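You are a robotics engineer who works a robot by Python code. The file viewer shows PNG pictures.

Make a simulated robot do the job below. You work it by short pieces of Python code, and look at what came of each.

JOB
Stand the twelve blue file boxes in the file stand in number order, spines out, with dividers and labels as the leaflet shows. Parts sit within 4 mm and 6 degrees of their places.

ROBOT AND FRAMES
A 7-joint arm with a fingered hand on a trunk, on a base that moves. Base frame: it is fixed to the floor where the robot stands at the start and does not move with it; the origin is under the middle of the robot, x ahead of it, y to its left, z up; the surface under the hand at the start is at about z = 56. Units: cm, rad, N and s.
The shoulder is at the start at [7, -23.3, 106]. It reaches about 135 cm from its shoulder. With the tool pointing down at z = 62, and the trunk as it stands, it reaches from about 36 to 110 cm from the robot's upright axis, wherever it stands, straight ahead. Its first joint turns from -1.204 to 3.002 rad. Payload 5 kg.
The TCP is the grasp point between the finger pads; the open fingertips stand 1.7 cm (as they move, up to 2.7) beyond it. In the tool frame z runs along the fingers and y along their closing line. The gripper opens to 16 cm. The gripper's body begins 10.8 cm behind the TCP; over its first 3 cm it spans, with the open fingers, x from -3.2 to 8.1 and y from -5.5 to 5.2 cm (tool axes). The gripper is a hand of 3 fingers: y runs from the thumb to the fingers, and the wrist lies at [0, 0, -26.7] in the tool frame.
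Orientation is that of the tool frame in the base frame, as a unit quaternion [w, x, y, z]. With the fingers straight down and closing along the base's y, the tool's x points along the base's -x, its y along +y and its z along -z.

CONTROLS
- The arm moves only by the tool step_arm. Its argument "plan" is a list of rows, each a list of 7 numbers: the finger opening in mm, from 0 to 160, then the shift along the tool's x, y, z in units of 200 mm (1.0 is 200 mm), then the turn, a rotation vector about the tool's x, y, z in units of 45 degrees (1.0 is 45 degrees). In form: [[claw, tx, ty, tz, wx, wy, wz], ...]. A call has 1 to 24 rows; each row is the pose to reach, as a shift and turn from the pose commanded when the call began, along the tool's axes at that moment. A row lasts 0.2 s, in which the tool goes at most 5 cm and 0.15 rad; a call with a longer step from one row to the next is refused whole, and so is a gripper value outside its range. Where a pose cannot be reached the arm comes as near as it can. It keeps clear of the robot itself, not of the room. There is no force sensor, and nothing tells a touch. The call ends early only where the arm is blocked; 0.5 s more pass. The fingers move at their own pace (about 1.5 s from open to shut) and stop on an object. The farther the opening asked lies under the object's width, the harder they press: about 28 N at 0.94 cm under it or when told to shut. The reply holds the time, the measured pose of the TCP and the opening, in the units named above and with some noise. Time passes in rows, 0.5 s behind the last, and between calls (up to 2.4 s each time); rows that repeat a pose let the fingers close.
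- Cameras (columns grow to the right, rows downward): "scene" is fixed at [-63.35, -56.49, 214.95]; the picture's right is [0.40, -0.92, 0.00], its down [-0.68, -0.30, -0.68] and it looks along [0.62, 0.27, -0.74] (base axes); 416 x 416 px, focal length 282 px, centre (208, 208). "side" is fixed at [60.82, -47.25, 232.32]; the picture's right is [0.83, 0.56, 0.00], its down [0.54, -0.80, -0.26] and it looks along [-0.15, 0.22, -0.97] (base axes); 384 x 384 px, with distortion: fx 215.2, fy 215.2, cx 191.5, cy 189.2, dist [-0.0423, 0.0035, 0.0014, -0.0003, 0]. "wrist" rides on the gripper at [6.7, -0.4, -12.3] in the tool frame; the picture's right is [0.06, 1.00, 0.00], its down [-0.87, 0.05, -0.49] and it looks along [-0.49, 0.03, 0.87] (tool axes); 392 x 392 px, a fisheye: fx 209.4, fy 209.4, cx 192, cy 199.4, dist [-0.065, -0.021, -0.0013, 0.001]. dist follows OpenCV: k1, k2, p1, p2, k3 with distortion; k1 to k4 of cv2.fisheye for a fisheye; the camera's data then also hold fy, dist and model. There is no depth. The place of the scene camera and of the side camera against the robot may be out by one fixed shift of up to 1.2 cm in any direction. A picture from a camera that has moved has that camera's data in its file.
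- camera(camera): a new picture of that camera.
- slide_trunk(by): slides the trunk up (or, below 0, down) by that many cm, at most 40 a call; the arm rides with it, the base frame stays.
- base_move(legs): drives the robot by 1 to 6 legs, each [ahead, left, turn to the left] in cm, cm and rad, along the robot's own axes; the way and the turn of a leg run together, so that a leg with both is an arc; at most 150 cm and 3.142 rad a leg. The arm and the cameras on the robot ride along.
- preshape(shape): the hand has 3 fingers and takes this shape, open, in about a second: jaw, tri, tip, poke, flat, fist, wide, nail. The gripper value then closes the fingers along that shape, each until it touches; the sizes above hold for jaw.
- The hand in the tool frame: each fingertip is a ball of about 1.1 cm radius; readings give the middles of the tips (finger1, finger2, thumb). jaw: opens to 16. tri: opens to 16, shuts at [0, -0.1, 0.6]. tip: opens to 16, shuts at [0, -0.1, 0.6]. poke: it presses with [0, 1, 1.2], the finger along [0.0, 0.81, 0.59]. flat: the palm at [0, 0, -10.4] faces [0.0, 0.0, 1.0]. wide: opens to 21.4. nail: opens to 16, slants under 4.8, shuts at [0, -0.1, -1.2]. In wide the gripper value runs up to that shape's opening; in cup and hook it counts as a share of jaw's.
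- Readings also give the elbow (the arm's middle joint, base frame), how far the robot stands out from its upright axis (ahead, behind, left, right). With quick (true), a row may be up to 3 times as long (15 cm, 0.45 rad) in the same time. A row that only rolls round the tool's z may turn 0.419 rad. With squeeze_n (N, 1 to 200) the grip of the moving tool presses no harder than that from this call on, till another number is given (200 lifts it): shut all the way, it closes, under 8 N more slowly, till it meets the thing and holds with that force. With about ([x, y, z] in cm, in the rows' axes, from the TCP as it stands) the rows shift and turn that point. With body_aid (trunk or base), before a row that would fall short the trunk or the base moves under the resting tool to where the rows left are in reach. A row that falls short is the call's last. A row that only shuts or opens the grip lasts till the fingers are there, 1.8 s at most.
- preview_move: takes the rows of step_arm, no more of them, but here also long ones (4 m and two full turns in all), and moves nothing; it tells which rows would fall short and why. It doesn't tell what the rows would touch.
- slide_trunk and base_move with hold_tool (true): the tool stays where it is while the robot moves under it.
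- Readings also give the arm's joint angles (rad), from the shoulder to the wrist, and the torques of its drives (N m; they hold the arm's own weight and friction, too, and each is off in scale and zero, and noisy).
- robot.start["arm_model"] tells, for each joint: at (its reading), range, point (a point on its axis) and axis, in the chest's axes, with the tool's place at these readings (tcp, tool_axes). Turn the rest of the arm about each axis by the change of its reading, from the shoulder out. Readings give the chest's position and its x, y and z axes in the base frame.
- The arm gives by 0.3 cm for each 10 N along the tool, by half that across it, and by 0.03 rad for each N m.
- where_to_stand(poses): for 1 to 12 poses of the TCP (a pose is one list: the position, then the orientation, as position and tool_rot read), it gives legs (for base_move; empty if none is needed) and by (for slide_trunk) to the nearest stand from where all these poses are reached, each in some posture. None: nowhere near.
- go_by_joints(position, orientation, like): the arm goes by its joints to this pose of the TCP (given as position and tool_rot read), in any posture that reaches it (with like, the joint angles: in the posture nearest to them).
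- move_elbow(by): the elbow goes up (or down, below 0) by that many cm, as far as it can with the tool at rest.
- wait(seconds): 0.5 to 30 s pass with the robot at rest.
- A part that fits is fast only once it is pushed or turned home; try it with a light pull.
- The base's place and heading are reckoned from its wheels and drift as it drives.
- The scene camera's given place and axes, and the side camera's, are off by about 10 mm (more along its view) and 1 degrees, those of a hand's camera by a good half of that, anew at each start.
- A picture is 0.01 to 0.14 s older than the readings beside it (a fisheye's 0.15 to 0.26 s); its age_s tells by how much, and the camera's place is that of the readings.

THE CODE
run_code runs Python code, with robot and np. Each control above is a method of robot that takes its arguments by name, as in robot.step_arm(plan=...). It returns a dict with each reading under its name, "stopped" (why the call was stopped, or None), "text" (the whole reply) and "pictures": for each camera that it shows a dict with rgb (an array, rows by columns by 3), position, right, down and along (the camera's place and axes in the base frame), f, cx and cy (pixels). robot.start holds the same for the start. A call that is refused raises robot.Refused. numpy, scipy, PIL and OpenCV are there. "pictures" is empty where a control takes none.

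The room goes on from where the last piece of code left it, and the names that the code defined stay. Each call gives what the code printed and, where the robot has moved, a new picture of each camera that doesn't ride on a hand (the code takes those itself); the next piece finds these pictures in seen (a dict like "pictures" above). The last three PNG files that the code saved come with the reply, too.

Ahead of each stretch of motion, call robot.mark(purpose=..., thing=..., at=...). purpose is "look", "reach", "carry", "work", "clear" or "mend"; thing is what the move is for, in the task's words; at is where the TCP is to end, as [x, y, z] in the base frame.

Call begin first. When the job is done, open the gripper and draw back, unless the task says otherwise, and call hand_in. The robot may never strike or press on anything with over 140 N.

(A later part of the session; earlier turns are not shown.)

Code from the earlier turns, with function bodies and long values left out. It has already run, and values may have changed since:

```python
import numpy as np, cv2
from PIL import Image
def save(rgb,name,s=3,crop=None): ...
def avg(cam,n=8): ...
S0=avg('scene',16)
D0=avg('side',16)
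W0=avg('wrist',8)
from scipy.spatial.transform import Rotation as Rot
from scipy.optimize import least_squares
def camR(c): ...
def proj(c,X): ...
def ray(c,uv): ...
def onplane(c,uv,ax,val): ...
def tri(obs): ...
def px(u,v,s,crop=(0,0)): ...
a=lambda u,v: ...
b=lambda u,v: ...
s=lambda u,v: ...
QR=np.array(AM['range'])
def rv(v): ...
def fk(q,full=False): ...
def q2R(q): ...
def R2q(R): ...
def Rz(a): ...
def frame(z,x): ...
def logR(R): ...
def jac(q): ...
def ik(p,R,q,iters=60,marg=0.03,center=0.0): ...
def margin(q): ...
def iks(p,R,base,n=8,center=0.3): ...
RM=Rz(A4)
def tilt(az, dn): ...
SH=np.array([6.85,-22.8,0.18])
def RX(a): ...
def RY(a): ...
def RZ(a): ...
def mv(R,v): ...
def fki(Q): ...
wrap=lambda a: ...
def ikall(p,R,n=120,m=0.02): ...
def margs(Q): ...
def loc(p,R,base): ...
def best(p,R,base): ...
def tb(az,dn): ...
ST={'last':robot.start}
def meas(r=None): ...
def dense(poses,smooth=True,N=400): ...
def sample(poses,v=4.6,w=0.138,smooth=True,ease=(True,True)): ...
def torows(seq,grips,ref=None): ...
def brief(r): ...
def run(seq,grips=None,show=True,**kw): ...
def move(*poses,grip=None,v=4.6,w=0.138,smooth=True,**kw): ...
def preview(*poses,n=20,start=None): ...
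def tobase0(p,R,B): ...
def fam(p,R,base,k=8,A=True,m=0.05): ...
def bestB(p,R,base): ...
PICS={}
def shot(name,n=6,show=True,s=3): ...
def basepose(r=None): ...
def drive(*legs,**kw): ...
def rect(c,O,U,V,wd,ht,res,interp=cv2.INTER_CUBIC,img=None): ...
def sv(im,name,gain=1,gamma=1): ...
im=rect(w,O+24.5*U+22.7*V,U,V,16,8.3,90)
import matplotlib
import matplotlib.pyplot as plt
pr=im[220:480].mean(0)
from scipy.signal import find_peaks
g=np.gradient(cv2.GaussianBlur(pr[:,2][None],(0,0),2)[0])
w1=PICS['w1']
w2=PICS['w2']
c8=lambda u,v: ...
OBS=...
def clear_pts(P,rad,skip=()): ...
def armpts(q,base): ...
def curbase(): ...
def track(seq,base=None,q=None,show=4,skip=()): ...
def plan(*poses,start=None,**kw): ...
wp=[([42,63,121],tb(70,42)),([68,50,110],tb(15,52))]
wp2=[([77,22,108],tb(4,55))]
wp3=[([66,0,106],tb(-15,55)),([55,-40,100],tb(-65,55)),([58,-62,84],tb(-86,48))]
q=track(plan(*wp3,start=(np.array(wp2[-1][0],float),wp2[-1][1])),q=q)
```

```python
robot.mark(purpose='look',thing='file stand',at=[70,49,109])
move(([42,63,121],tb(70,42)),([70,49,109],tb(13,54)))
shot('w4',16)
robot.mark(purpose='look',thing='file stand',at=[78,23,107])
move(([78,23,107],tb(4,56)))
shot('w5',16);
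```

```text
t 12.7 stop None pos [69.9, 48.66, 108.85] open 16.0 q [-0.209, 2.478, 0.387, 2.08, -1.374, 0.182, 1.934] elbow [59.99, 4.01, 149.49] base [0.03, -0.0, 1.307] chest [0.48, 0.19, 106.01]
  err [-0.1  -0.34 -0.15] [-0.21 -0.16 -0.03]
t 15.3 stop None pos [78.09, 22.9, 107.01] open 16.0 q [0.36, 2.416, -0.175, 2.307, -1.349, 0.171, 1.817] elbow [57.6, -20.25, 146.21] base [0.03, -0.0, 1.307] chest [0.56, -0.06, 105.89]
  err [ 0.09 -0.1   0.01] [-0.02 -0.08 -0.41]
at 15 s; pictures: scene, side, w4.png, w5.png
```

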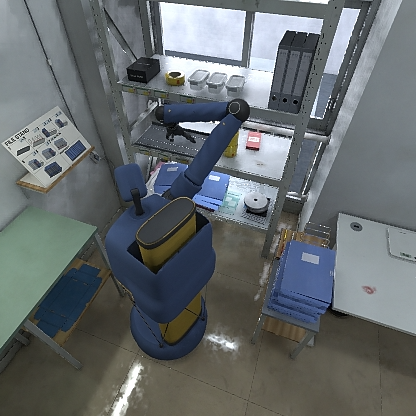

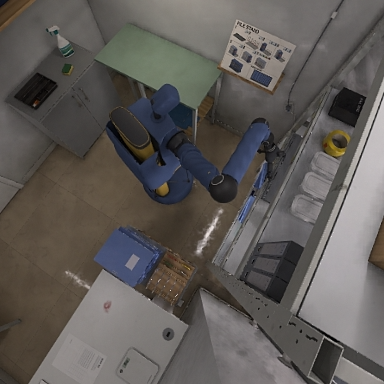

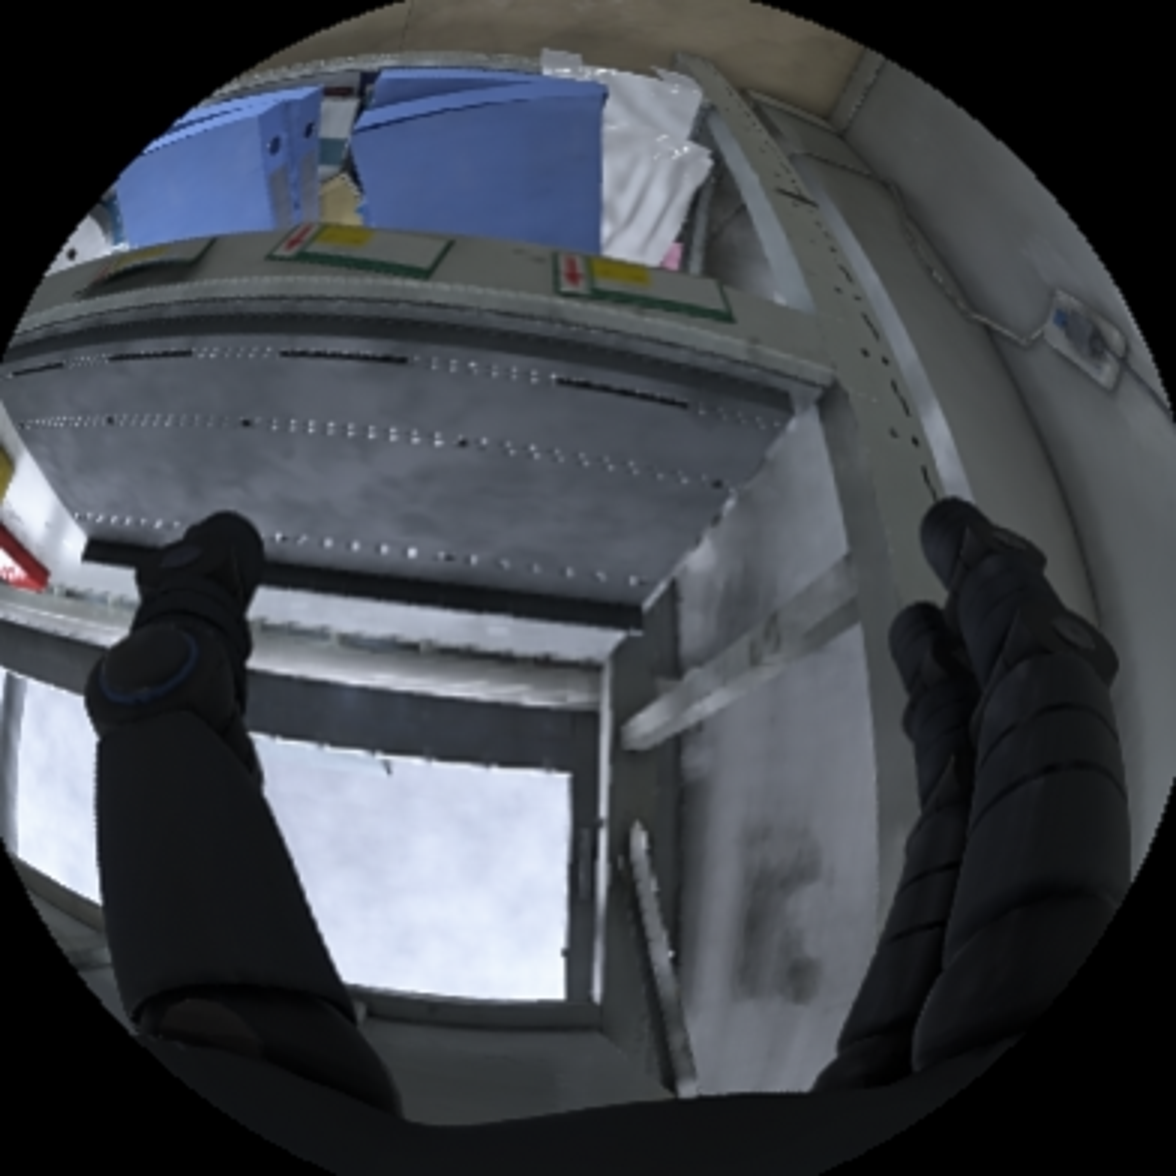

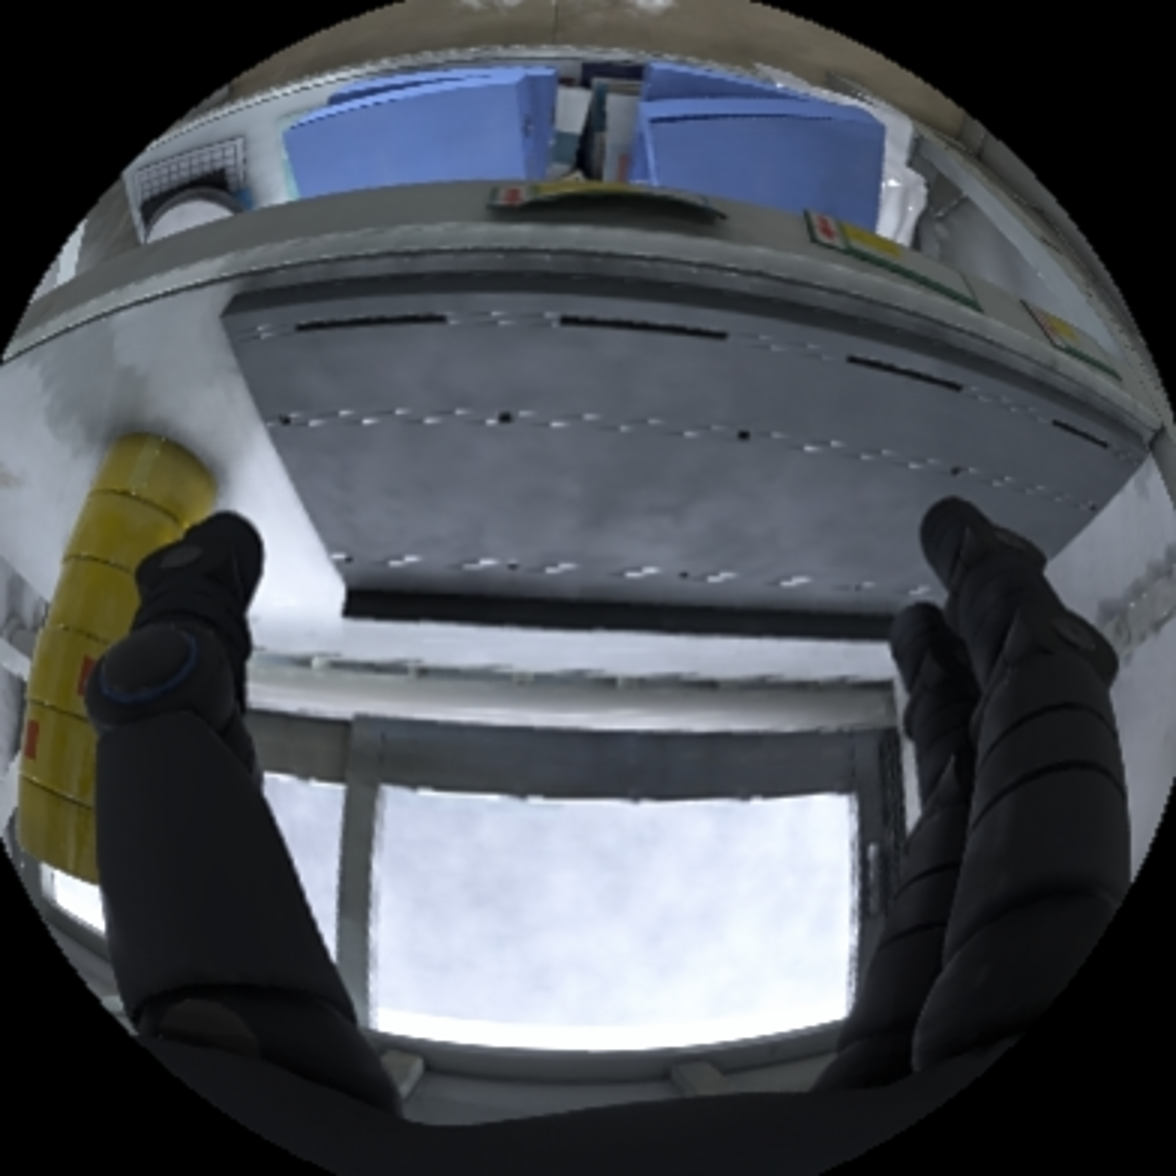

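```python
def zoom(w,crop,sc,name,gain=1.0,marks=None,grid=10,interp=cv2.INTER_CUBIC,gamma=1):
    x0,y0,x1,y1=crop; im=np.asarray(w['rgb'] if isinstance(w,dict) else w,np.float32)[y0:y1,x0:x1]
    im=cv2.resize(im,None,fx=sc,fy=sc,interpolation=interp); im=np.ascontiguousarray((255*np.clip(im*gain/255,0,1)**gamma).astype(np.uint8))
    f=lambda u,v:(int(round((u-x0+.5)*sc-.5)),int(round((v-y0+.5)*sc-.5)))
    if grid:
        for u in range(-(-x0//grid)*grid,x1,grid):
            X=f(u,0)[0]; cv2.line(im,(X,0),(X,8),(255,255,0),1); cv2.putText(im,str(u),(X-12,20),0,0.4,(255,255,0),1)
        for v in range(-(-y0//grid)*grid,y1,grid):
            Y=f(0,v)[1]; cv2.line(im,(0,Y),(8,Y),(255,255,0),1); cv2.putText(im,str(v),(10,Y+4),0,0.4,(255,255,0),1)
    for mk in (marks or []):
        pts,col=mk[:2]; pts=np.atleast_2d(pts)
        if len(mk)>2:
            cv2.polylines(im,[np.array([f(*p) for p in pts],np.int32)],False,col,1,cv2.LINE_AA)
        else:
            for p in pts:
                if np.all(np.abs(p)<2000): cv2.drawMarker(im,f(*p),col,cv2.MARKER_CROSS,9,1)
    if name: Image.fromarray(im).save(name)
    return im
w4,w5=PICS['w4'],PICS['w5']
zoom(w4,(0,95,280,215),5,'a.png',1.7); zoom(w5,(65,85,230,215),8,'b.png',1.7); zoom(w5,(220,85,392,215),8,'c.png',1.7)
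```

```text
at 15 s; pictures: a.png, b.png, c.png
```

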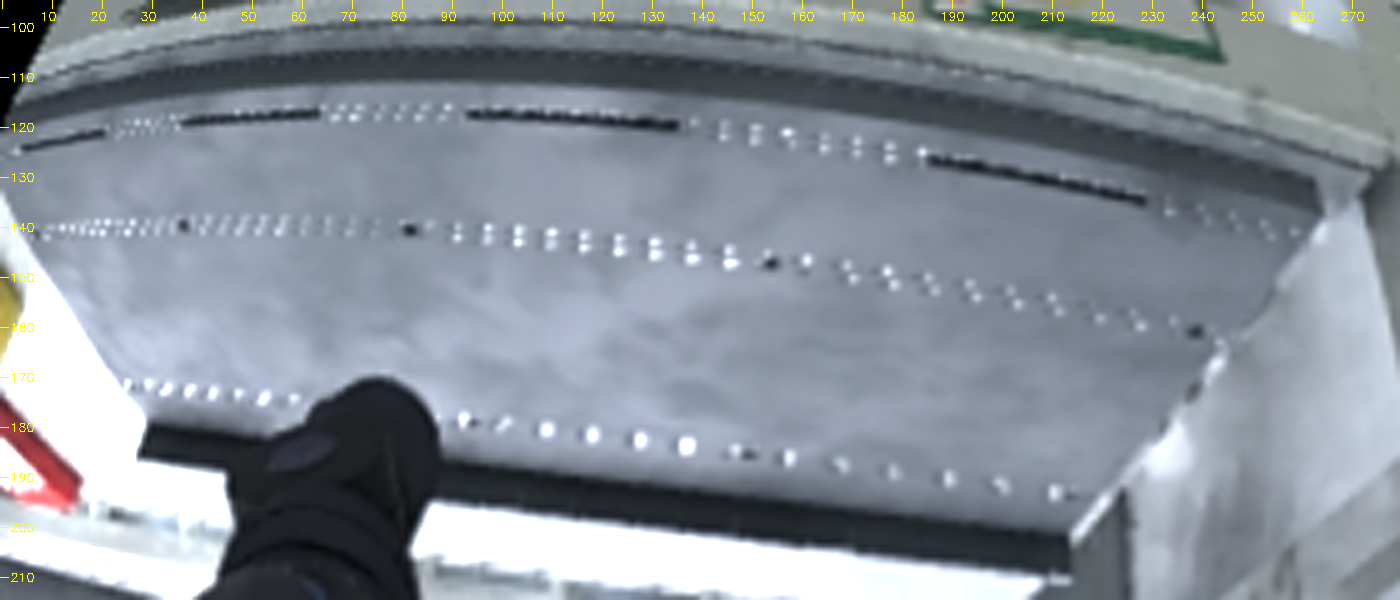

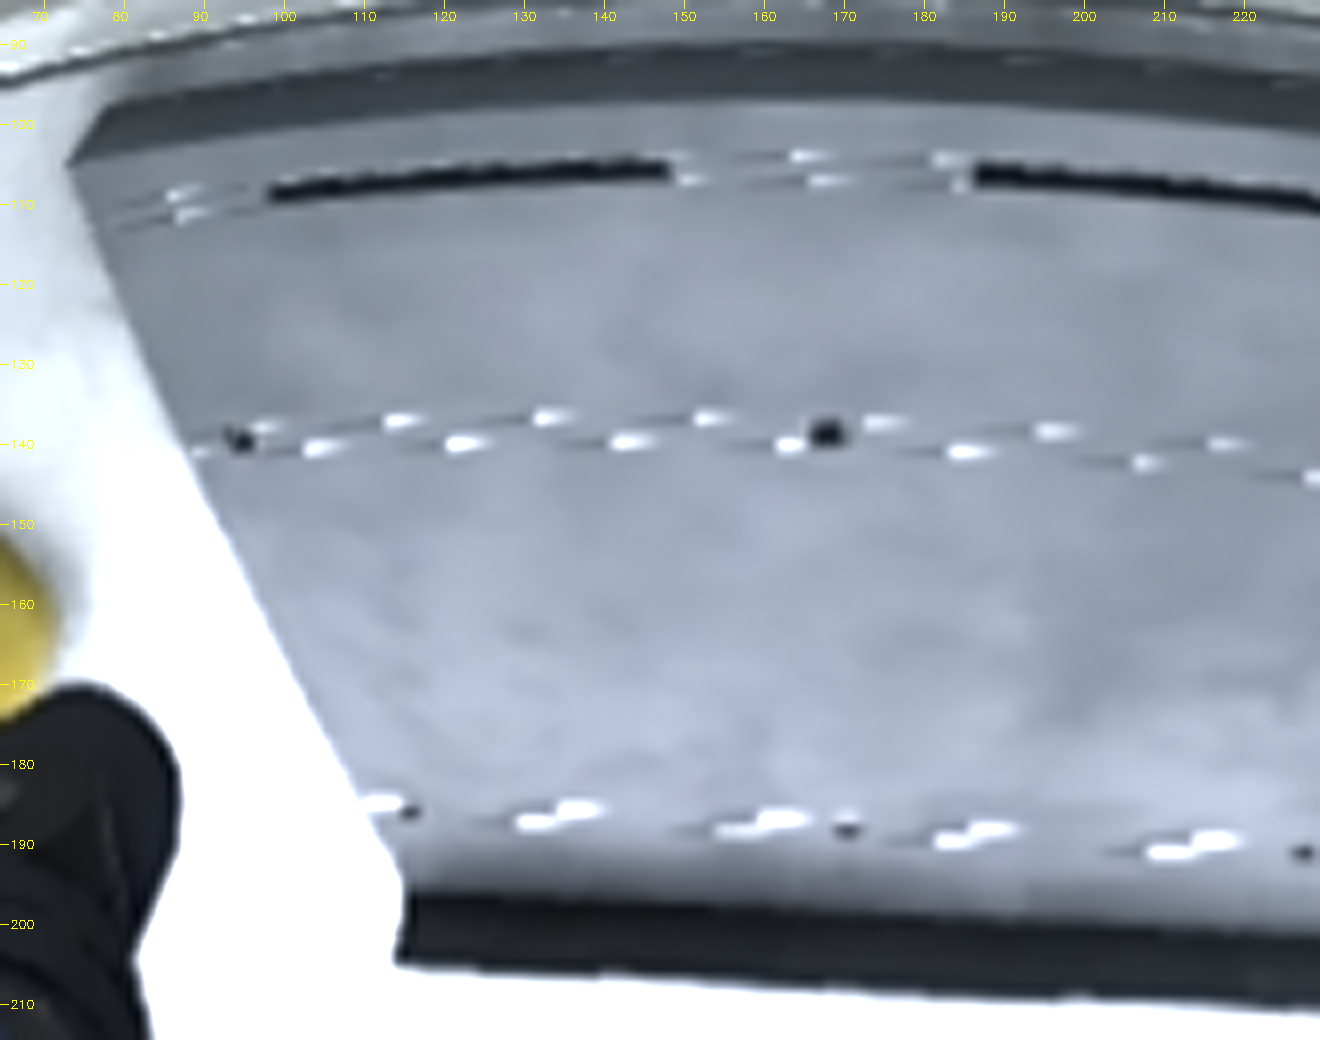

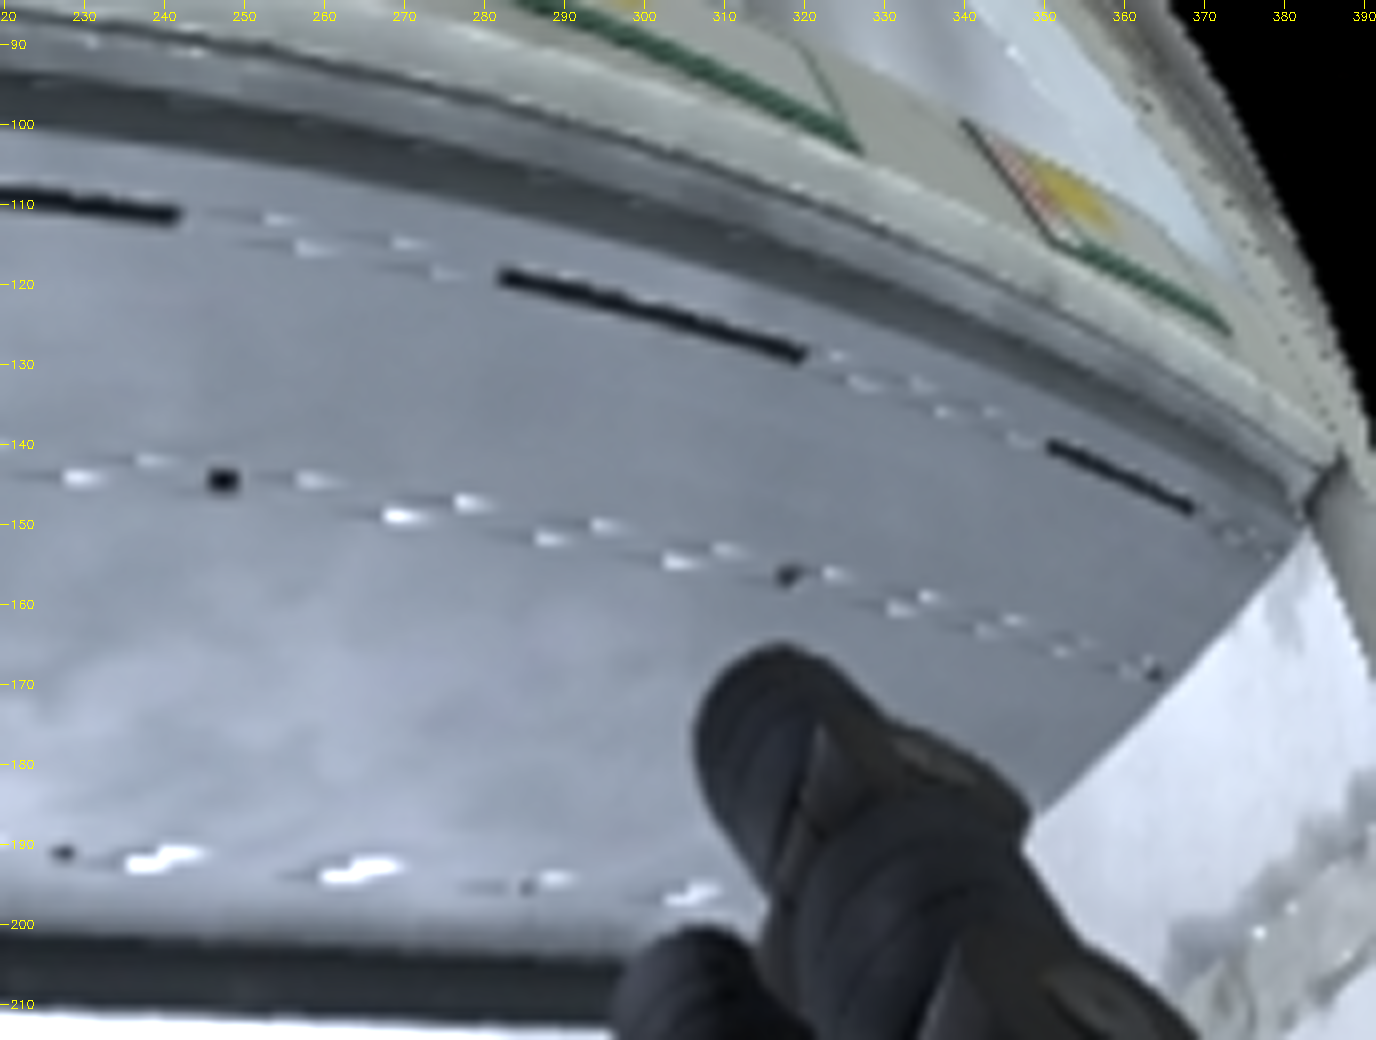

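```python
z4=lambda u,v:px(u,v,5,(0,95)); z5=lambda u,v:px(u,v,8,(65,85)); z6=lambda u,v:px(u,v,8,(220,85))
FE={'w4':{'hF0':z4(1196,331),'hF1':z4(771,263),'hF2':z4(410,230),'hF3':z4(183,226),'hB0':z4(1070,496),'hB1':z4(747,454),'hB2':z4(474,422),
 'sL0':z4(1146,202),'sR0':z4(928,159),'sL1':z4(679,126),'sR1':z4(468,114),'sL2':z4(320,113),'sR2':z4(182,123),'sL3':z4(105,132),'sR3':z4(22,149),'lipRT':z4(138,457),'lipRB':z4(147,424)},
 'w5':{'hF4':z5(241,441),'hF3':z5(827,434),'hB4':z5(411,812),'hB3':z5(847,831),'hB2':z5(1302,853),'sR3':z5(269,195),'sL3':z5(669,171),'sR2':z5(974,174),'cRT':z5(66,164),'cRB':z5(104,104),'lipRB':z5(408,890),'lipRT':z5(395,965),
 'hF2':z6(223,481),'hF1':z6(789,576),'hF0':z6(1155,674),'hB1':z6(527,888),'sL2':z6(181,216),'sR1':z6(499,276),'sL1':z6(805,356),'sR0':z6(1047,446),'sL0':z6(1194,510)}}
for k in FE['w4']:
    if k in FE['w5']:
        X,e=tri([(w4,FE['w4'][k]),(w5,FE['w5'][k])]); print(k,X,X@RM,np.round(e,2))
# nominal mount
for n,w in PICS.items():
    p,R=w['tool']; print(n,R.T@(w['position']-p),(camR(w)@R).round(4).tolist())
w=PICS['w3']; p,R=w['tool']
tips=np.array([[1.52,9.02,.66],[-1.49,9.0,.66],[0,-9.12,.43]])
def circ(c,X,r,n=40):
    d=X-c['position']; D=np.linalg.norm(d); d=d/D; e1=np.cross(d,[.3,.5,.8]); e1/=np.linalg.norm(e1); e2=np.cross(d,e1); t=np.linspace(0,2*np.pi,n)[:,None]
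    return proj(c,X+(np.cos(t)*e1+np.sin(t)*e2)*r/np.sqrt(1-(r/D)**2))
mk=[(circ(w,p+R@t,1.1),(255,0,0),1) for t in tips]
zoom(w,(35,155,115,235),10,'a.png',1.7,mk); zoom(w,(285,155,365,235),10,'b.png',1.7,mk)
print([w['read']['fingertips'] for w in PICS.values() if 'read' in w])
```

```text
hF0 [86.22 61.97 92.04] [90.34 55.81 92.04] [0.09 0.11]
hF1 [86.99 46.01 92.28] [89.99 39.83 92.28] [0.07 0.05]
hF2 [87.72 32.07 92.39] [89.75 25.88 92.39] [0.11 0.12]
hF3 [88.38 20.15 92.51] [89.57 13.93 92.51] [0.08 0.12]
hB1 [101.79  46.64  92.34] [104.79  39.42  92.34] [0.22 0.26]
hB2 [102.77  32.79  92.26] [104.81  25.54  92.26] [0.14 0.14]
sL0 [80.01 57.09 92.19] [83.8  51.37 92.19] [0.17 0.12]
sR0 [80.32 49.99 92.37] [83.61 44.27 92.37] [0.17 0.17]
sL1 [80.83 42.27 92.28] [83.58 36.52 92.28] [0.04 0.02]
sR1 [81.22 35.17 92.39] [83.47 29.42 92.39] [0.07 0.08]
sL2 [81.43 29.33 92.5 ] [83.28 23.58 92.5 ] [0.02 0.03]
sR2 [82.02 22.25 92.38] [83.37 16.47 92.38] [0.15 0.24]
sL3 [82.15 17.43 92.57] [83.16 11.66 92.57] [0.1  0.15]
sR3 [82.57 10.36 92.59] [83.1   4.57 92.59] [0.02 0.06]
lipRT [109.16   7.86  94.7 ] [109.44   0.23  94.7 ] [0.18 0.24]
lipRB [108.73   7.94  92.56] [109.02   0.34  92.56] [0.12 0.14]
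w0 [  6.53  -0.46 -12.28] [[0.0624, 0.9981, 0.0012], [-0.8697, 0.055, -0.4907], [-0.4898, 0.0297, 0.8714]]
w1 [  6.73  -0.4  -12.28] [[0.06, 0.9982, -0.0022], [-0.8693, 0.0511, -0.4916], [-0.4907, 0.0314, 0.8707]]
w2 [  6.63  -0.51 -12.17] [[0.0644, 0.9979, -0.0016], [-0.8678, 0.0551, -0.4939], [-0.4928, 0.0331, 0.8694]]
w3 [  6.77  -0.46 -12.21] [[0.063, 0.998, -0.0009], [-0.8683, 0.0543, -0.4929], [-0.4918, 0.0319, 0.8701]]
w4 [  6.56  -0.29 -12.31] [[0.0617, 0.9981, -0.0011], [-0.8691, 0.0531, -0.4917], [-0.4906, 0.0313, 0.8707]]
w5 [  6.7   -0.3  -12.33] [[0.0611, 0.9982, -0.0006], [-0.8698, 0.0529, -0.4905], [-0.4895, 0.0305, 0.8715]]
[[[1.53, 8.98, 0.67], [-1.45, 8.98, 0.63], [0.01, -9.12, 0.42]], [[1.53, 8.98, 0.67], [-1.45, 8.98, 0.63], [0.01, -9.12, 0.42]], [[1.53, 8.98, 0.67], [-1.45, 8.98, 0.63], [0.01, -9.12, 0.42]], [[1.53, 8.98, 0.67], [-1.45, 8.98, 0.63], [0.01, -9.12, 0.42]], [[1.53, 8.98, 0.67], [-1.45, 8.98, 0.63], [0.01, -9.12, 0.42]]]
at 15 s; pictures: a.png, b.png
```

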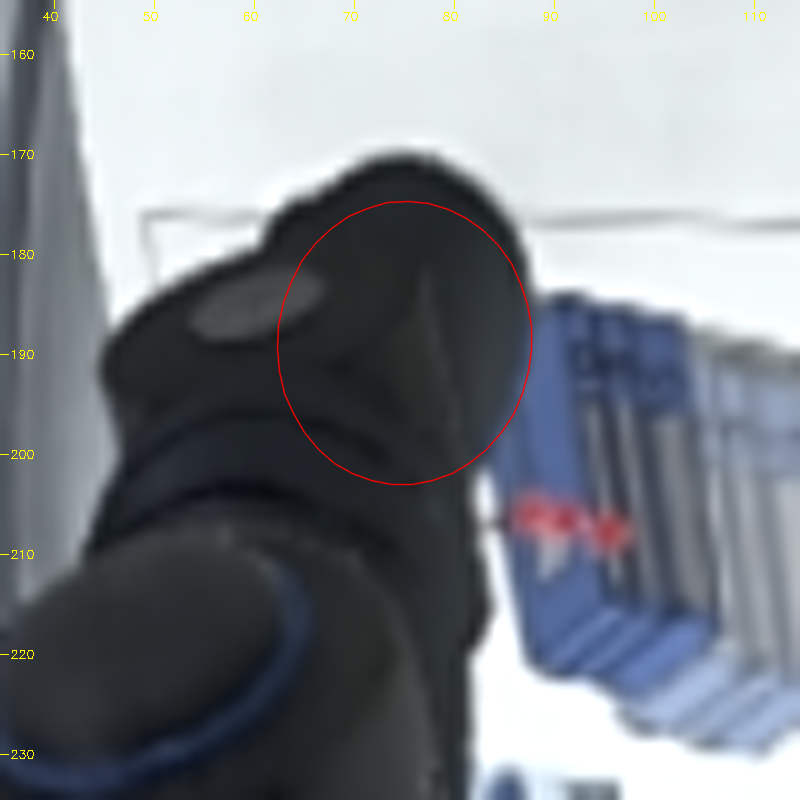

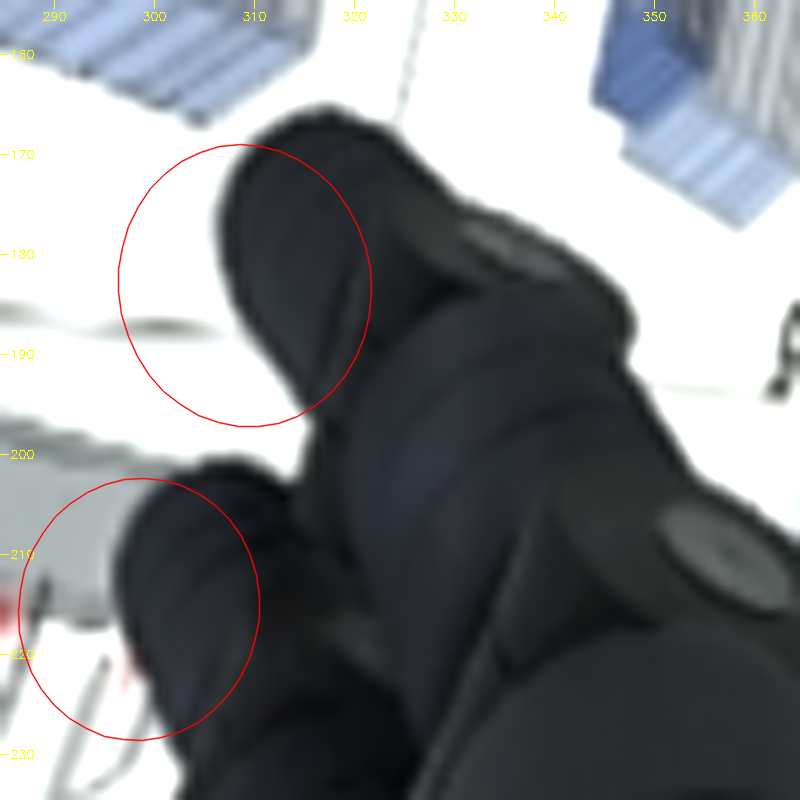

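```python
from scipy.ndimage import map_coordinates
cp=[];cr=[]
for n,w in PICS.items():
    p,R=w['tool']; cp.append(R.T@(w['position']-p)); cr.append((camR(w)@R).T)
MP=np.array([6.68,-0.40,-12.27]); MR=Rot.from_matrix(np.array(cr)).mean().as_matrix()  # columns: cam axes in tool
INTR={k:W0[k] for k in ('f','cx','cy','fy','dist','model')}
def mkcam(pos,Rc,**kw): return dict(INTR,position=np.array(pos,float),right=Rc[:,0],down=Rc[:,1],along=Rc[:,2],**kw)
C0=mkcam([0,0,0],np.eye(3))
def gray(w): return np.asarray(w['rgb'],np.float32).mean(2)
def ball(w,c,r0,a0,a1):
    G=gray(w); pts=[]
    for a_ in np.radians(np.arange(a0,a1,6)):
        rr=np.arange(r0-4,r0+4.01,.1); v=map_coordinates(G,[c[1]+rr*np.sin(a_),c[0]+rr*np.cos(a_)],order=3)
        g=np.abs(np.gradient(v)); k=g.argmax(); lo=max(0,k-12); hi=k+13; wt=g[lo:hi]**2; r_=(rr[lo:hi]*wt).sum()/wt.sum()
        pts.append([c[0]+r_*np.cos(a_),c[1]+r_*np.sin(a_)])
    D=ray(C0,pts); n=np.linalg.lstsq(D,np.ones(len(D)),rcond=None)[0]; ang=np.arccos(1/np.linalg.norm(n)); n/=np.linalg.norm(n)
    return proj(C0,n)[0],ang,np.std(np.arccos(D@n))*209,np.array(pts)
for nm in ('w3','w0','w4'):
  for c,r0,a0,a1,t in [((75.8,182.5),12,-125,15,tips[2]),((317.3,177),11.5,-205,-65,tips[0]),((306.5,211.5),11,-205,-65,tips[1])]:
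    uv,ang,sd,pts=ball(PICS[nm],c,r0,a0,a1); print(nm,uv,'radius',round(np.sin(ang)*(np.linalg.norm(t-MP)-.45),3),round(sd,2))
```

```text
w3 [ 74.35 184.63] radius 1.103 0.17
w3 [317.71 178.29] radius 0.975 0.15
w3 [307.01 212.52] radius 0.998 0.16
w0 [ 74.23 185.06] radius 1.132 0.19
w0 [317.62 178.25] radius 0.982 0.15
w0 [306.8  211.62] radius 0.978 0.74
w4 [ 75.24 184.  ] radius 1.054 0.94
w4 [317.74 178.3 ] radius 0.979 0.16
w4 [307.16 212.77] radius 1.022 0.13
at 15 s; pictures: none, as the robot has not moved
```

```python
def toolpose(w):
    p,R=w['tool']; R2=camR(w).T@MR.T; Rm=Rot.from_matrix([R,R2]).mean().as_matrix(); p2=w['position']-Rm@MP
    return (p+p2)/2,Rm
class Fit:
    def __init__(s): s.x0=[]; s.sl={}; s.sig=[]; s.fs=[]
    def add(s,n,v,sig=None):
        if n in s.sl: return
        v=np.atleast_1d(np.array(v,float)); s.sl[n]=slice(len(s.x0),len(s.x0)+len(v)); s.x0+=list(v); s.sig+=list(np.broadcast_to(1e4 if sig is None else sig,v.shape))
    def P(s,x): return {n:x[k] for n,k in s.sl.items()}
    def res(s,x):
        P=s.P(x); return np.concatenate([np.ravel(f(P)) for f in s.fs]+[(x-np.array(s.x0))/np.array(s.sig)])
    def solve(s,loss='soft_l1',**kw):
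        r=least_squares(s.res,np.array(s.x0),loss=loss,f_scale=2,x_scale='jac',**kw); s.r=r; s.p=s.P(r.x)
        s.sd=s.P(np.sqrt(np.diag(np.linalg.pinv(r.jac.T@r.jac)))); return s.p
def camof(w,he,d=None,ep=None):
    p,R=toolpose(w) if 'tp' not in w else w['tp']
    if d is not None: p=p+d[:3]; R=cv2.Rodrigues(d[3:6].copy())[0]@R
    if ep is not None: Q=RZ(ep[2]); p=Q@p+[ep[0],ep[1],0]; R=Q@R
    return mkcam(p+R@(MP+he[:3]),R@cv2.Rodrigues(he[3:6].copy())[0]@MR)
def toolcam(he): return mkcam(MP+he[:3],cv2.Rodrigues(he[3:6].copy())[0]@MR)
for w in PICS.values(): w['tp']=toolpose(w)
# stand frame: origin front-left hole on the top face; a = depth, b = left
def spt(n,m):
    b_=np.r_[0,m[:4]]
    if n[:2]=='hF': return np.array([0,b_[int(n[2])],0])
    if n[:2]=='hB': return np.array([m[4],b_[int(n[2])],0])
    if n[0]=='s':
        i=int(n[2]); return np.array([m[5],(b_[i]+b_[i+1])/2+(m[6]/2 if n[1]=='L' else -m[6]/2),0])
    if n=='cRT': return np.array([m[7],b_[4]-m[8],0])
    if n=='cRB': return np.array([m[7],b_[4]-m[8],-m[9]])
    if n=='cLT': return np.array([m[7],m[8],0])
    if n=='lipRB': return np.array([m[10],b_[4]-m[8],0])
    if n=='lipRT': return np.array([m[10],b_[4]-m[8],m[11]])
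    if n=='lipLT': return np.array([m[10],m[8],m[11]])
def sworld(X,sp): return np.asarray(X)@RZ(sp[3]).T+sp[:3]
BALLS=[(tips[2],(74.3,184.8)),(tips[0],(317.7,178.3)),(tips[1],(307.1,212.6))]
def standfit(names,extra=None):
    F=Fit(); F.add('he',np.zeros(6),[.5]*3+[.01]*3)
    F.add('m',[-15.9,-29.9,-41.9,-53.9,15,-6.3,7.1,-7.7,1.5,2,19.5,2.2],2)
    F.fs.append(lambda P:(proj(toolcam(P['he']),[b_[0] for b_ in BALLS])-[b_[1] for b_ in BALLS])/0.8)
    for n in names:
        w=PICS[n]; e='sp%d'%w['epoch']; F.add(e,[86.2,62,92.3,.05],5); F.add('d'+n,np.zeros(6),[.08]*3+[.002]*3)
        def f(P,n=n,w=w,e=e):
            ks=list(FE[n]); X=sworld([spt(k,P['m']) for k in ks],P[e])
            return (proj(camof(w,P['he'],P['d'+n]),X)-[FE[n][k] for k in ks])/0.35
        F.fs.append(f)
    if extra: extra(F)
    F.solve(); return F
F=standfit(['w4','w5'])
np.set_printoptions(precision=3)
for k in F.p: print(k,F.p[k],F.sd[k])
for f in F.fs: print(np.round(f(F.p),1).tolist())
```

```text
he [-0.465 -0.49   0.612 -0.006 -0.006  0.005] [0.06  0.086 0.07  0.003 0.003 0.003]
m [-15.937 -29.935 -41.912 -53.866  15.11   -6.389   7.114  -7.788   1.449   1.755  19.962   2.339] [0.109 0.159 0.213 0.277 0.118 0.051 0.049 0.08  0.067 0.099 0.178 0.095]
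sp1 [87.179 61.71  92.163  0.053] [0.201 0.178 0.147 0.004]
dw4 [-0.016 -0.012  0.1    0.    -0.001 -0.   ] [0.076 0.079 0.082 0.002 0.002 0.002]
dw5 [ 0.015  0.012 -0.1    0.001  0.001 -0.   ] [0.076 0.079 0.082 0.002 0.002 0.002]
[[-0.0, 0.9], [0.1, 0.0], [-0.3, -1.1]]
[[-1.2, 0.5], [-0.3, -0.4], [-0.0, -0.3], [0.2, -0.5], [0.8, 0.1], [1.7, 0.4], [0.6, 0.1], [0.3, 0.1], [0.4, 0.4], [-0.9, 0.4], [-0.3, -0.4], [0.3, 0.1], [-1.4, -0.4], [-0.0, 0.0], [-0.4, -0.3], [-0.8, 0.6], [0.5, -0.2]]
[[0.1, -0.5], [0.4, -0.1], [0.4, 0.1], [0.5, -0.0], [1.1, 0.8], [-0.5, -0.5], [-0.3, -0.8], [0.1, 0.1], [-0.2, -0.2], [0.3, 0.2], [0.2, 0.5], [-0.2, -0.7], [-0.1, 0.3], [-0.3, -0.0], [0.1, -0.1], [-0.1, -1.1], [-0.9, 0.5], [0.0, 0.0], [-0.1, 0.6], [-0.9, -0.6], [0.1, 0.9]]
at 15 s; pictures: none, as the robot has not moved
```

```python
HE=F.p['he'].copy(); M0=F.p['m'].copy(); SP1=F.p['sp1'].copy()
np.set_printoptions(precision=2)
def turned(pose,da,b=None):
    b=basepose() if b is None else b; c=np.array([b[0],b[1],0]); return Rz(da)@(pose[0]-c)+c,Rz(da)@pose[1]
for hd in (0.3,0.5,0.7):
    st=turned(ST['cmd'],hd-1.307); print('heading',hd,st[0])
    for xx in (70,49):
        q=track(plan(([xx-1,-55,86],tb(-86,50)),([xx,-68,72],tb(-86,45)),start=st),base=(0,0,hd,106),show=100)
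for hd in (0.9,1.1,1.3,1.5):
  for h in (106,116,126):
    print(hd,h,[[round(bestB(sworld([1,b_,16],SP1),tb(3,tl),(0,0,hd,h))[0],2) for b_ in (0,-16,-30,-42,-54)] for tl in (30,45)])
```

```text
heading 0.3 [ 61.14 -53.61 107.  ]
0 [ 62. -54. 105.] [ 0.29  2.41 -0.2   2.29 -1.33  0.13  1.89] m 0.13 E [ 17. -59. 147.] (18.9, 'postR')
10 [ 70. -68.  72.] [-0.6   2.25 -0.21  1.96 -1.16 -0.28  2.48] m 0.31 E [ 48. -55. 133.] (5.6, 'postR')
worst (5.6, 'postR', 10) margin 0.13
0 [ 60. -54. 105.] [ 0.35  2.41 -0.22  2.33 -1.34  0.14  1.88] m 0.12 E [ 14. -59. 146.] (21.2, 'postR')
3 none [ 51.57 -54.01  95.6 ]
heading 0.5 [ 70.57 -40.4  107.  ]
0 [ 70. -41. 106.] [ 0.33  2.42 -0.22  2.3  -1.33  0.14  1.86] m 0.13 E [ 26. -55. 147.] (14.1, 'postR')
12 [ 70. -68.  72.] [-0.24  2.15 -0.65  2.   -1.12 -0.33  2.45] m 0.34 E [ 49. -54. 134.] (5.3, 'postR')
worst (5.3, 'postR', 12) margin 0.12
0 [ 69. -41. 106.] [ 0.37  2.42 -0.22  2.33 -1.34  0.16  1.87] m 0.12 E [ 25. -55. 146.] (15.7, 'postR')
3 none [ 57.88 -44.73  99.7 ]
heading 0.7 [ 77.19 -25.58 107.  ]
0 [ 77. -27. 106.] [ 0.36  2.42 -0.23  2.31 -1.34  0.15  1.85] m 0.12 E [ 36. -49. 146.] (11.2, 'sh2')
14 [ 70. -68.  72.] [ 0.15  2.16 -1.16  2.01 -1.05 -0.36  2.39] m 0.40 E [ 49. -52. 135.] (5.1, 'postR')
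worst (5.1, 'postR', 14) margin 0.10
0 [ 75. -27. 107.] [ 0.38  2.43 -0.22  2.33 -1.34  0.16  1.86] m 0.12 E [ 35. -49. 147.] (12.1, 'sh2')
3 jump 2.71 [ 64.61 -33.19 103.  ] [ 1.97 -0.22  1.08  2.51  1.12  0.21  2.18]
4 none [ 61.31 -35.58 101.46]
0.9 106 [[0, 0, 0.05, 0.15, 0.22], [0, 0, 0.1, 0.2, 0.25]]
0.9 116 [[0, 0, 0.05, 0.15, 0.18], [0, 0, 0.14, 0.23, 0.29]]
0.9 126 [[0, 0, 0.05, 0.15, 0.18], [0, 0.03, 0.15, 0.26, 0.26]]
1.1 106 [[0, 0.02, 0.1, 0.17, 0.17], [0, 0.08, 0.15, 0.2, 0.23]]
1.1 116 [[0, 0.05, 0.12, 0.2, 0.12], [0, 0.11, 0.2, 0.26, 0.24]]
1.1 126 [[0, 0.05, 0.14, 0.2, 0.12], [0.02, 0.15, 0.25, 0.28, 0.21]]
1.3 106 [[0, 0.1, 0.14, 0.16, 0.14], [0.06, 0.15, 0.18, 0.19, 0.15]]
1.3 116 [[0.05, 0.1, 0.17, 0.15, 0.09], [0.1, 0.2, 0.25, 0.25, 0.21]]
1.3 126 [[0.05, 0.14, 0.2, 0.15, 0.09], [0.15, 0.25, 0.3, 0.23, 0.18]]
1.5 106 [[0.1, 0.12, 0.13, 0.1, 0.04], [0.15, 0.15, 0.15, 0.1, 0.03]]
1.5 116 [[0.13, 0.16, 0.2, 0.13, 0.09], [0.2, 0.23, 0.22, 0.18, 0.08]]
1.5 126 [[0.15, 0.2, 0.22, 0.12, 0.09], [0.25, 0.3, 0.3, 0.21, 0.13]]
at 15 s; pictures: none, as the robot has not moved
```

```python
def scoreB(p,R,base,skip=()):
    Q=ikall(*loc(p,R,base),n=50); Q=Q[(Q[:,1]>np.pi/2)]
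    if len(Q)==0: return 0,None
    m=margs(Q); return float(m.max()),Q[m.argmax()]
res=[]
TL=40
places=[[(sworld([1,b_,z_],SP1),tb(3,TL)) for z_ in (15,19)]+[(sworld([-16,min(b_,-4),20],SP1),tb(3,TL))] for b_ in (0,-30,-54)]
picks=[[([xx,-68,z_],tb(-86,TL)) for z_ in (72,)]+[([xx-1,-56,88],tb(-86,TL))] for xx in (49,70)]
for bx in (-20,-10,0):
  for by in (-10,0,8):
    for h in (106,118,130):
        out=[]
        for grp,hds in [(g,(0.9,1.1,1.3,1.5,1.7)) for g in places]+[(g,(0,.25,.5,.75,1.0)) for g in picks]:
            sc=[min(scoreB(np.array(p,float),R,(bx,by,hd,h))[0] for p,R in grp) for hd in hds]; out.append((round(max(sc),2),hds[int(np.argmax(sc))]))
        res.append((min(o[0] for o in out),(bx,by,h),out))
res.sort(key=lambda r:-r[0])
for r in res[:12]: print(r)
```

```text
(0.28, (-20, 8, 130), [(0.3, 1.7), (0.3, 1.1), (0.28, 1.7), (0.45, 1.0), (0.55, 1.0)])
(0.27, (-20, 0, 130), [(0.31, 1.7), (0.32, 1.5), (0.29, 0.9), (0.27, 1.0), (0.45, 1.0)])
(0.24, (-20, 0, 118), [(0.24, 1.7), (0.24, 1.3), (0.31, 0.9), (0.27, 1.0), (0.4, 1.0)])
(0.22, (-20, 8, 118), [(0.22, 1.7), (0.24, 1.1), (0.28, 0.9), (0.33, 0.75), (0.42, 1.0)])
(0.15, (-20, 0, 106), [(0.15, 1.7), (0.18, 1.3), (0.24, 0.9), (0.16, 0.75), (0.25, 1.0)])
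(0.14, (-20, 8, 106), [(0.14, 1.5), (0.18, 1.1), (0.3, 0.9), (0.18, 0.5), (0.3, 0.75)])
(0.12, (-20, -10, 106), [(0.17, 1.7), (0.15, 1.5), (0.21, 1.1), (0.12, 0.75), (0.23, 1.0)])
(0.12, (-20, -10, 118), [(0.24, 1.7), (0.24, 1.5), (0.3, 1.1), (0.12, 1.0), (0.36, 1.0)])
(0.1, (-10, 0, 118), [(0.16, 1.7), (0.15, 1.3), (0.1, 0.9), (0.12, 1.0), (0.34, 1.0)])
(0.09, (-10, 8, 118), [(0.14, 1.7), (0.17, 1.1), (0.09, 1.7), (0.23, 1.0), (0.36, 0.75)])
(0.07, (-10, 0, 106), [(0.07, 1.7), (0.09, 1.3), (0.18, 0.9), (0.07, 0.5), (0.2, 0.75)])
(0.07, (-10, 0, 130), [(0.24, 1.7), (0.17, 1.3), (0.07, 0.9), (0.16, 1.0), (0.36, 1.0)])
at 15 s; pictures: none, as the robot has not moved
```

```python
allp=[places[0][0],places[0][1],places[0][2],places[2][0],places[2][2],picks[0][0],picks[0][1],picks[1][0],picks[1][1],(np.array([62,-25,106.]),tb(-40,TL)),(np.array([66,-5,110.]),tb(-15,TL))]
res=[]
for bx in (-36,-30,-24,-18):
  for by in (-4,2,7):
    for h in (118,128,138,148):
      for hd in (0.9,1.1,1.3,1.5):
        sc=[]
        for p,R in allp:
            sc.append(round(scoreB(np.array(p,float),R,(bx,by,hd,h))[0],2))
            if sc[-1]==0: break
        res.append((min(sc),(bx,by,hd,h),sc))
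res.sort(key=lambda r:-r[0])
for r in res[:12]: print(r)
```

```text
(0.17, (-24, 7, 1.3, 138), [0.19, 0.24, 0.3, 0.48, 0.3, 0.21, 0.27, 0.38, 0.38, 0.24, 0.17])
(0.13, (-30, 2, 1.3, 128), [0.17, 0.21, 0.27, 0.56, 0.36, 0.16, 0.41, 0.23, 0.59, 0.13, 0.24])
(0.13, (-30, 7, 1.3, 138), [0.13, 0.19, 0.36, 0.54, 0.34, 0.21, 0.3, 0.51, 0.4, 0.26, 0.24])
(0.12, (-36, 7, 1.3, 128), [0.18, 0.23, 0.36, 0.58, 0.37, 0.15, 0.46, 0.51, 0.55, 0.12, 0.24])
(0.11, (-36, -4, 1.5, 118), [0.24, 0.27, 0.31, 0.45, 0.24, 0.14, 0.37, 0.3, 0.43, 0.13, 0.11])
(0.11, (-36, 2, 1.3, 118), [0.16, 0.17, 0.26, 0.54, 0.36, 0.31, 0.38, 0.36, 0.56, 0.11, 0.2])
(0.11, (-36, 7, 1.5, 118), [0.48, 0.47, 0.35, 0.36, 0.16, 0.11, 0.19, 0.41, 0.32, 0.29, 0.12])
(0.11, (-30, 2, 1.5, 138), [0.25, 0.33, 0.42, 0.4, 0.17, 0.2, 0.11, 0.39, 0.23, 0.37, 0.16])
(0.11, (-30, 7, 1.1, 118), [0.11, 0.12, 0.16, 0.58, 0.39, 0.52, 0.32, 0.73, 0.5, 0.16, 0.24])
(0.11, (-30, 7, 1.5, 128), [0.52, 0.48, 0.36, 0.26, 0.11, 0.15, 0.13, 0.44, 0.25, 0.33, 0.15])
(0.11, (-24, -4, 1.3, 128), [0.11, 0.14, 0.18, 0.54, 0.31, 0.2, 0.33, 0.31, 0.51, 0.15, 0.13])
(0.1, (-30, 7, 1.3, 128), [0.27, 0.29, 0.3, 0.51, 0.32, 0.11, 0.42, 0.3, 0.54, 0.1, 0.18])
at 15 s; pictures: none, as the robot has not moved
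```

```python
def leg_to(x,y,th,b=None):
    b=basepose() if b is None else b; om=th-b[2]; d=(Rz(-b[2])@[x-b[0],y-b[1],0])[:2]
    Vm=np.eye(2) if abs(om)<1e-4 else np.array([[np.sin(om),-(1-np.cos(om))],[1-np.cos(om),np.sin(om)]])/om
    return list(np.linalg.solve(Vm,d))+[om]
def trunk(by,hold=False):
    r=robot.slide_trunk(by=float(by),hold_tool=hold) if hold else robot.slide_trunk(by=float(by))
    z0=ST['last']['chest position'][2]; ST['last']=r
    if not hold: ST['cmd']=(ST['cmd'][0]+[0,0,by],ST['cmd'][1])
    brief(r); pm,Rm=meas(); print('  meas-cmd',pm-ST['cmd'][0],np.degrees(logR(Rm@ST['cmd'][1].T)))
    return r
_shot=shot
def shot(name,n=12,show=True,s=3):
    w=_shot(name,n,show,s); w['tp']=toolpose(w); return w
print(leg_to(-22,4,0.8))
robot.mark(purpose='reach',thing='divider',at=[58,-14,107])
drive(leg_to(-22,4,0.8))
trunk(22,True)
shot('w6');
```

```text
[np.float64(-7.4979511145919195), np.float64(21.35368206128343), np.float64(-0.5069999999999999)]
t 17.5 stop None pos [56.75, -12.45, 107.13] open 16.0 q [0.361, 2.416, -0.176, 2.309, -1.349, 0.169, 1.819] elbow [18.3, -40.59, 146.17] base [-22.92, 4.14, 0.811] chest [-22.37, 4.07, 105.91]
  meas-cmd [0.15 0.29 0.13] [-0.05 -0.04 -0.35]
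t 21.3 stop None pos [56.75, -12.53, 106.86] open 16.0 q [0.152, 2.175, -0.335, 2.449, -1.283, -0.271, 2.047] elbow [32.16, -39.93, 159.29] base [-22.87, 4.13, 0.811] chest [-22.14, 3.88, 127.82]
  meas-cmd [ 0.15  0.21 -0.14] [-0.05 -0.04 -0.35]
at 21 s; pictures: scene, side, w6.png
```

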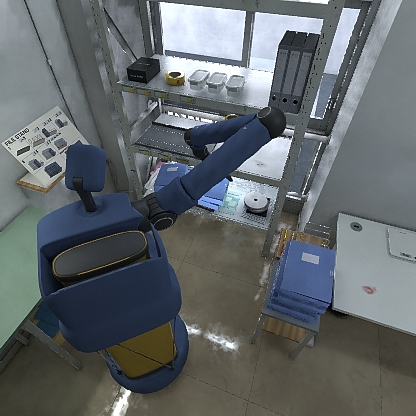

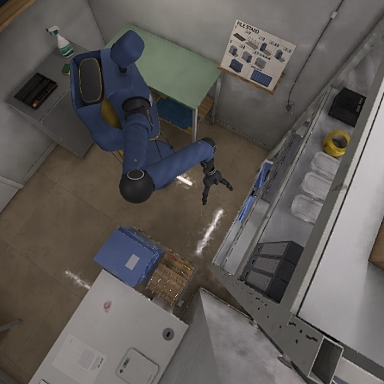

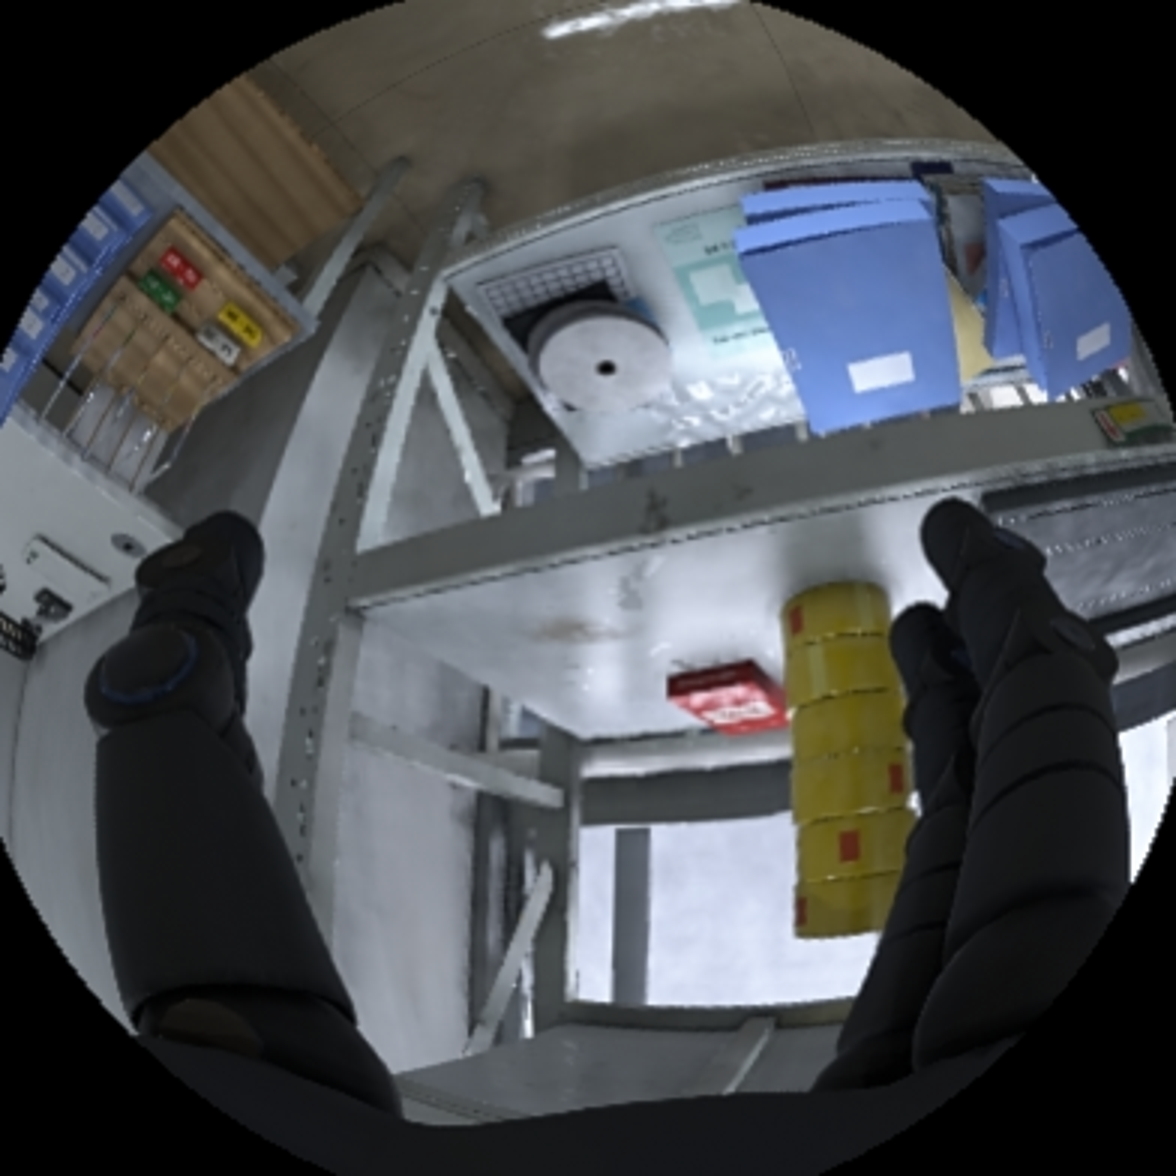

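```python
wp=[([56,-28,99],tb(-55,54)),([47,-46,88],tb(-88,52))]
q=track(plan(*wp),show=4); t=preview(*wp)['text']; print(t)
if 'every row' in t:
    robot.mark(purpose='reach',thing='divider',at=[47,-46,88])
    move(*wp); shot('w7',16)
```

```text
0 [ 57. -15. 106.] [ 0.16  2.18 -0.41  2.42 -1.26 -0.29  2.06] m 0.09 E [ 31. -40. 159.] (28.4, 'sh2')
4 [ 56. -29.  98.] [ 0.09  2.17 -0.67  2.29 -1.23 -0.32  2.4 ] m 0.22 E [ 33. -39. 158.] (27.3, 'sh2')
8 [ 49. -43.  90.] [ 0.06  2.12 -0.96  2.18 -1.13 -0.3   2.65] m 0.33 E [ 35. -40. 155.] (23.2, 'stack')
10 [ 47. -46.  88.] [ 0.06  2.1  -1.04  2.16 -1.1  -0.28  2.71] m 0.30 E [ 35. -41. 154.] (19.3, 'stack')
worst (19.3, 'stack', 10) margin 0.09
every row is in reach
fingertips at the last pose, as now bent (base frame): [[55.9, -44.8, 86.5], [56.0, -47.1, 88.4], [37.8, -46.4, 87.5]]
t 24.5 stop None pos [46.79, -46.37, 88.1] open 16.0 q [0.066, 2.122, -1.056, 2.192, -1.098, -0.297, 2.731] elbow [34.76, -40.49, 154.51] base [-22.87, 4.13, 0.811] chest [-22.15, 3.65, 127.93]
  err [-0.21 -0.37  0.1 ] [-0.05 -0.14 -0.15]
at 25 s; pictures: scene, side, w7.png
```

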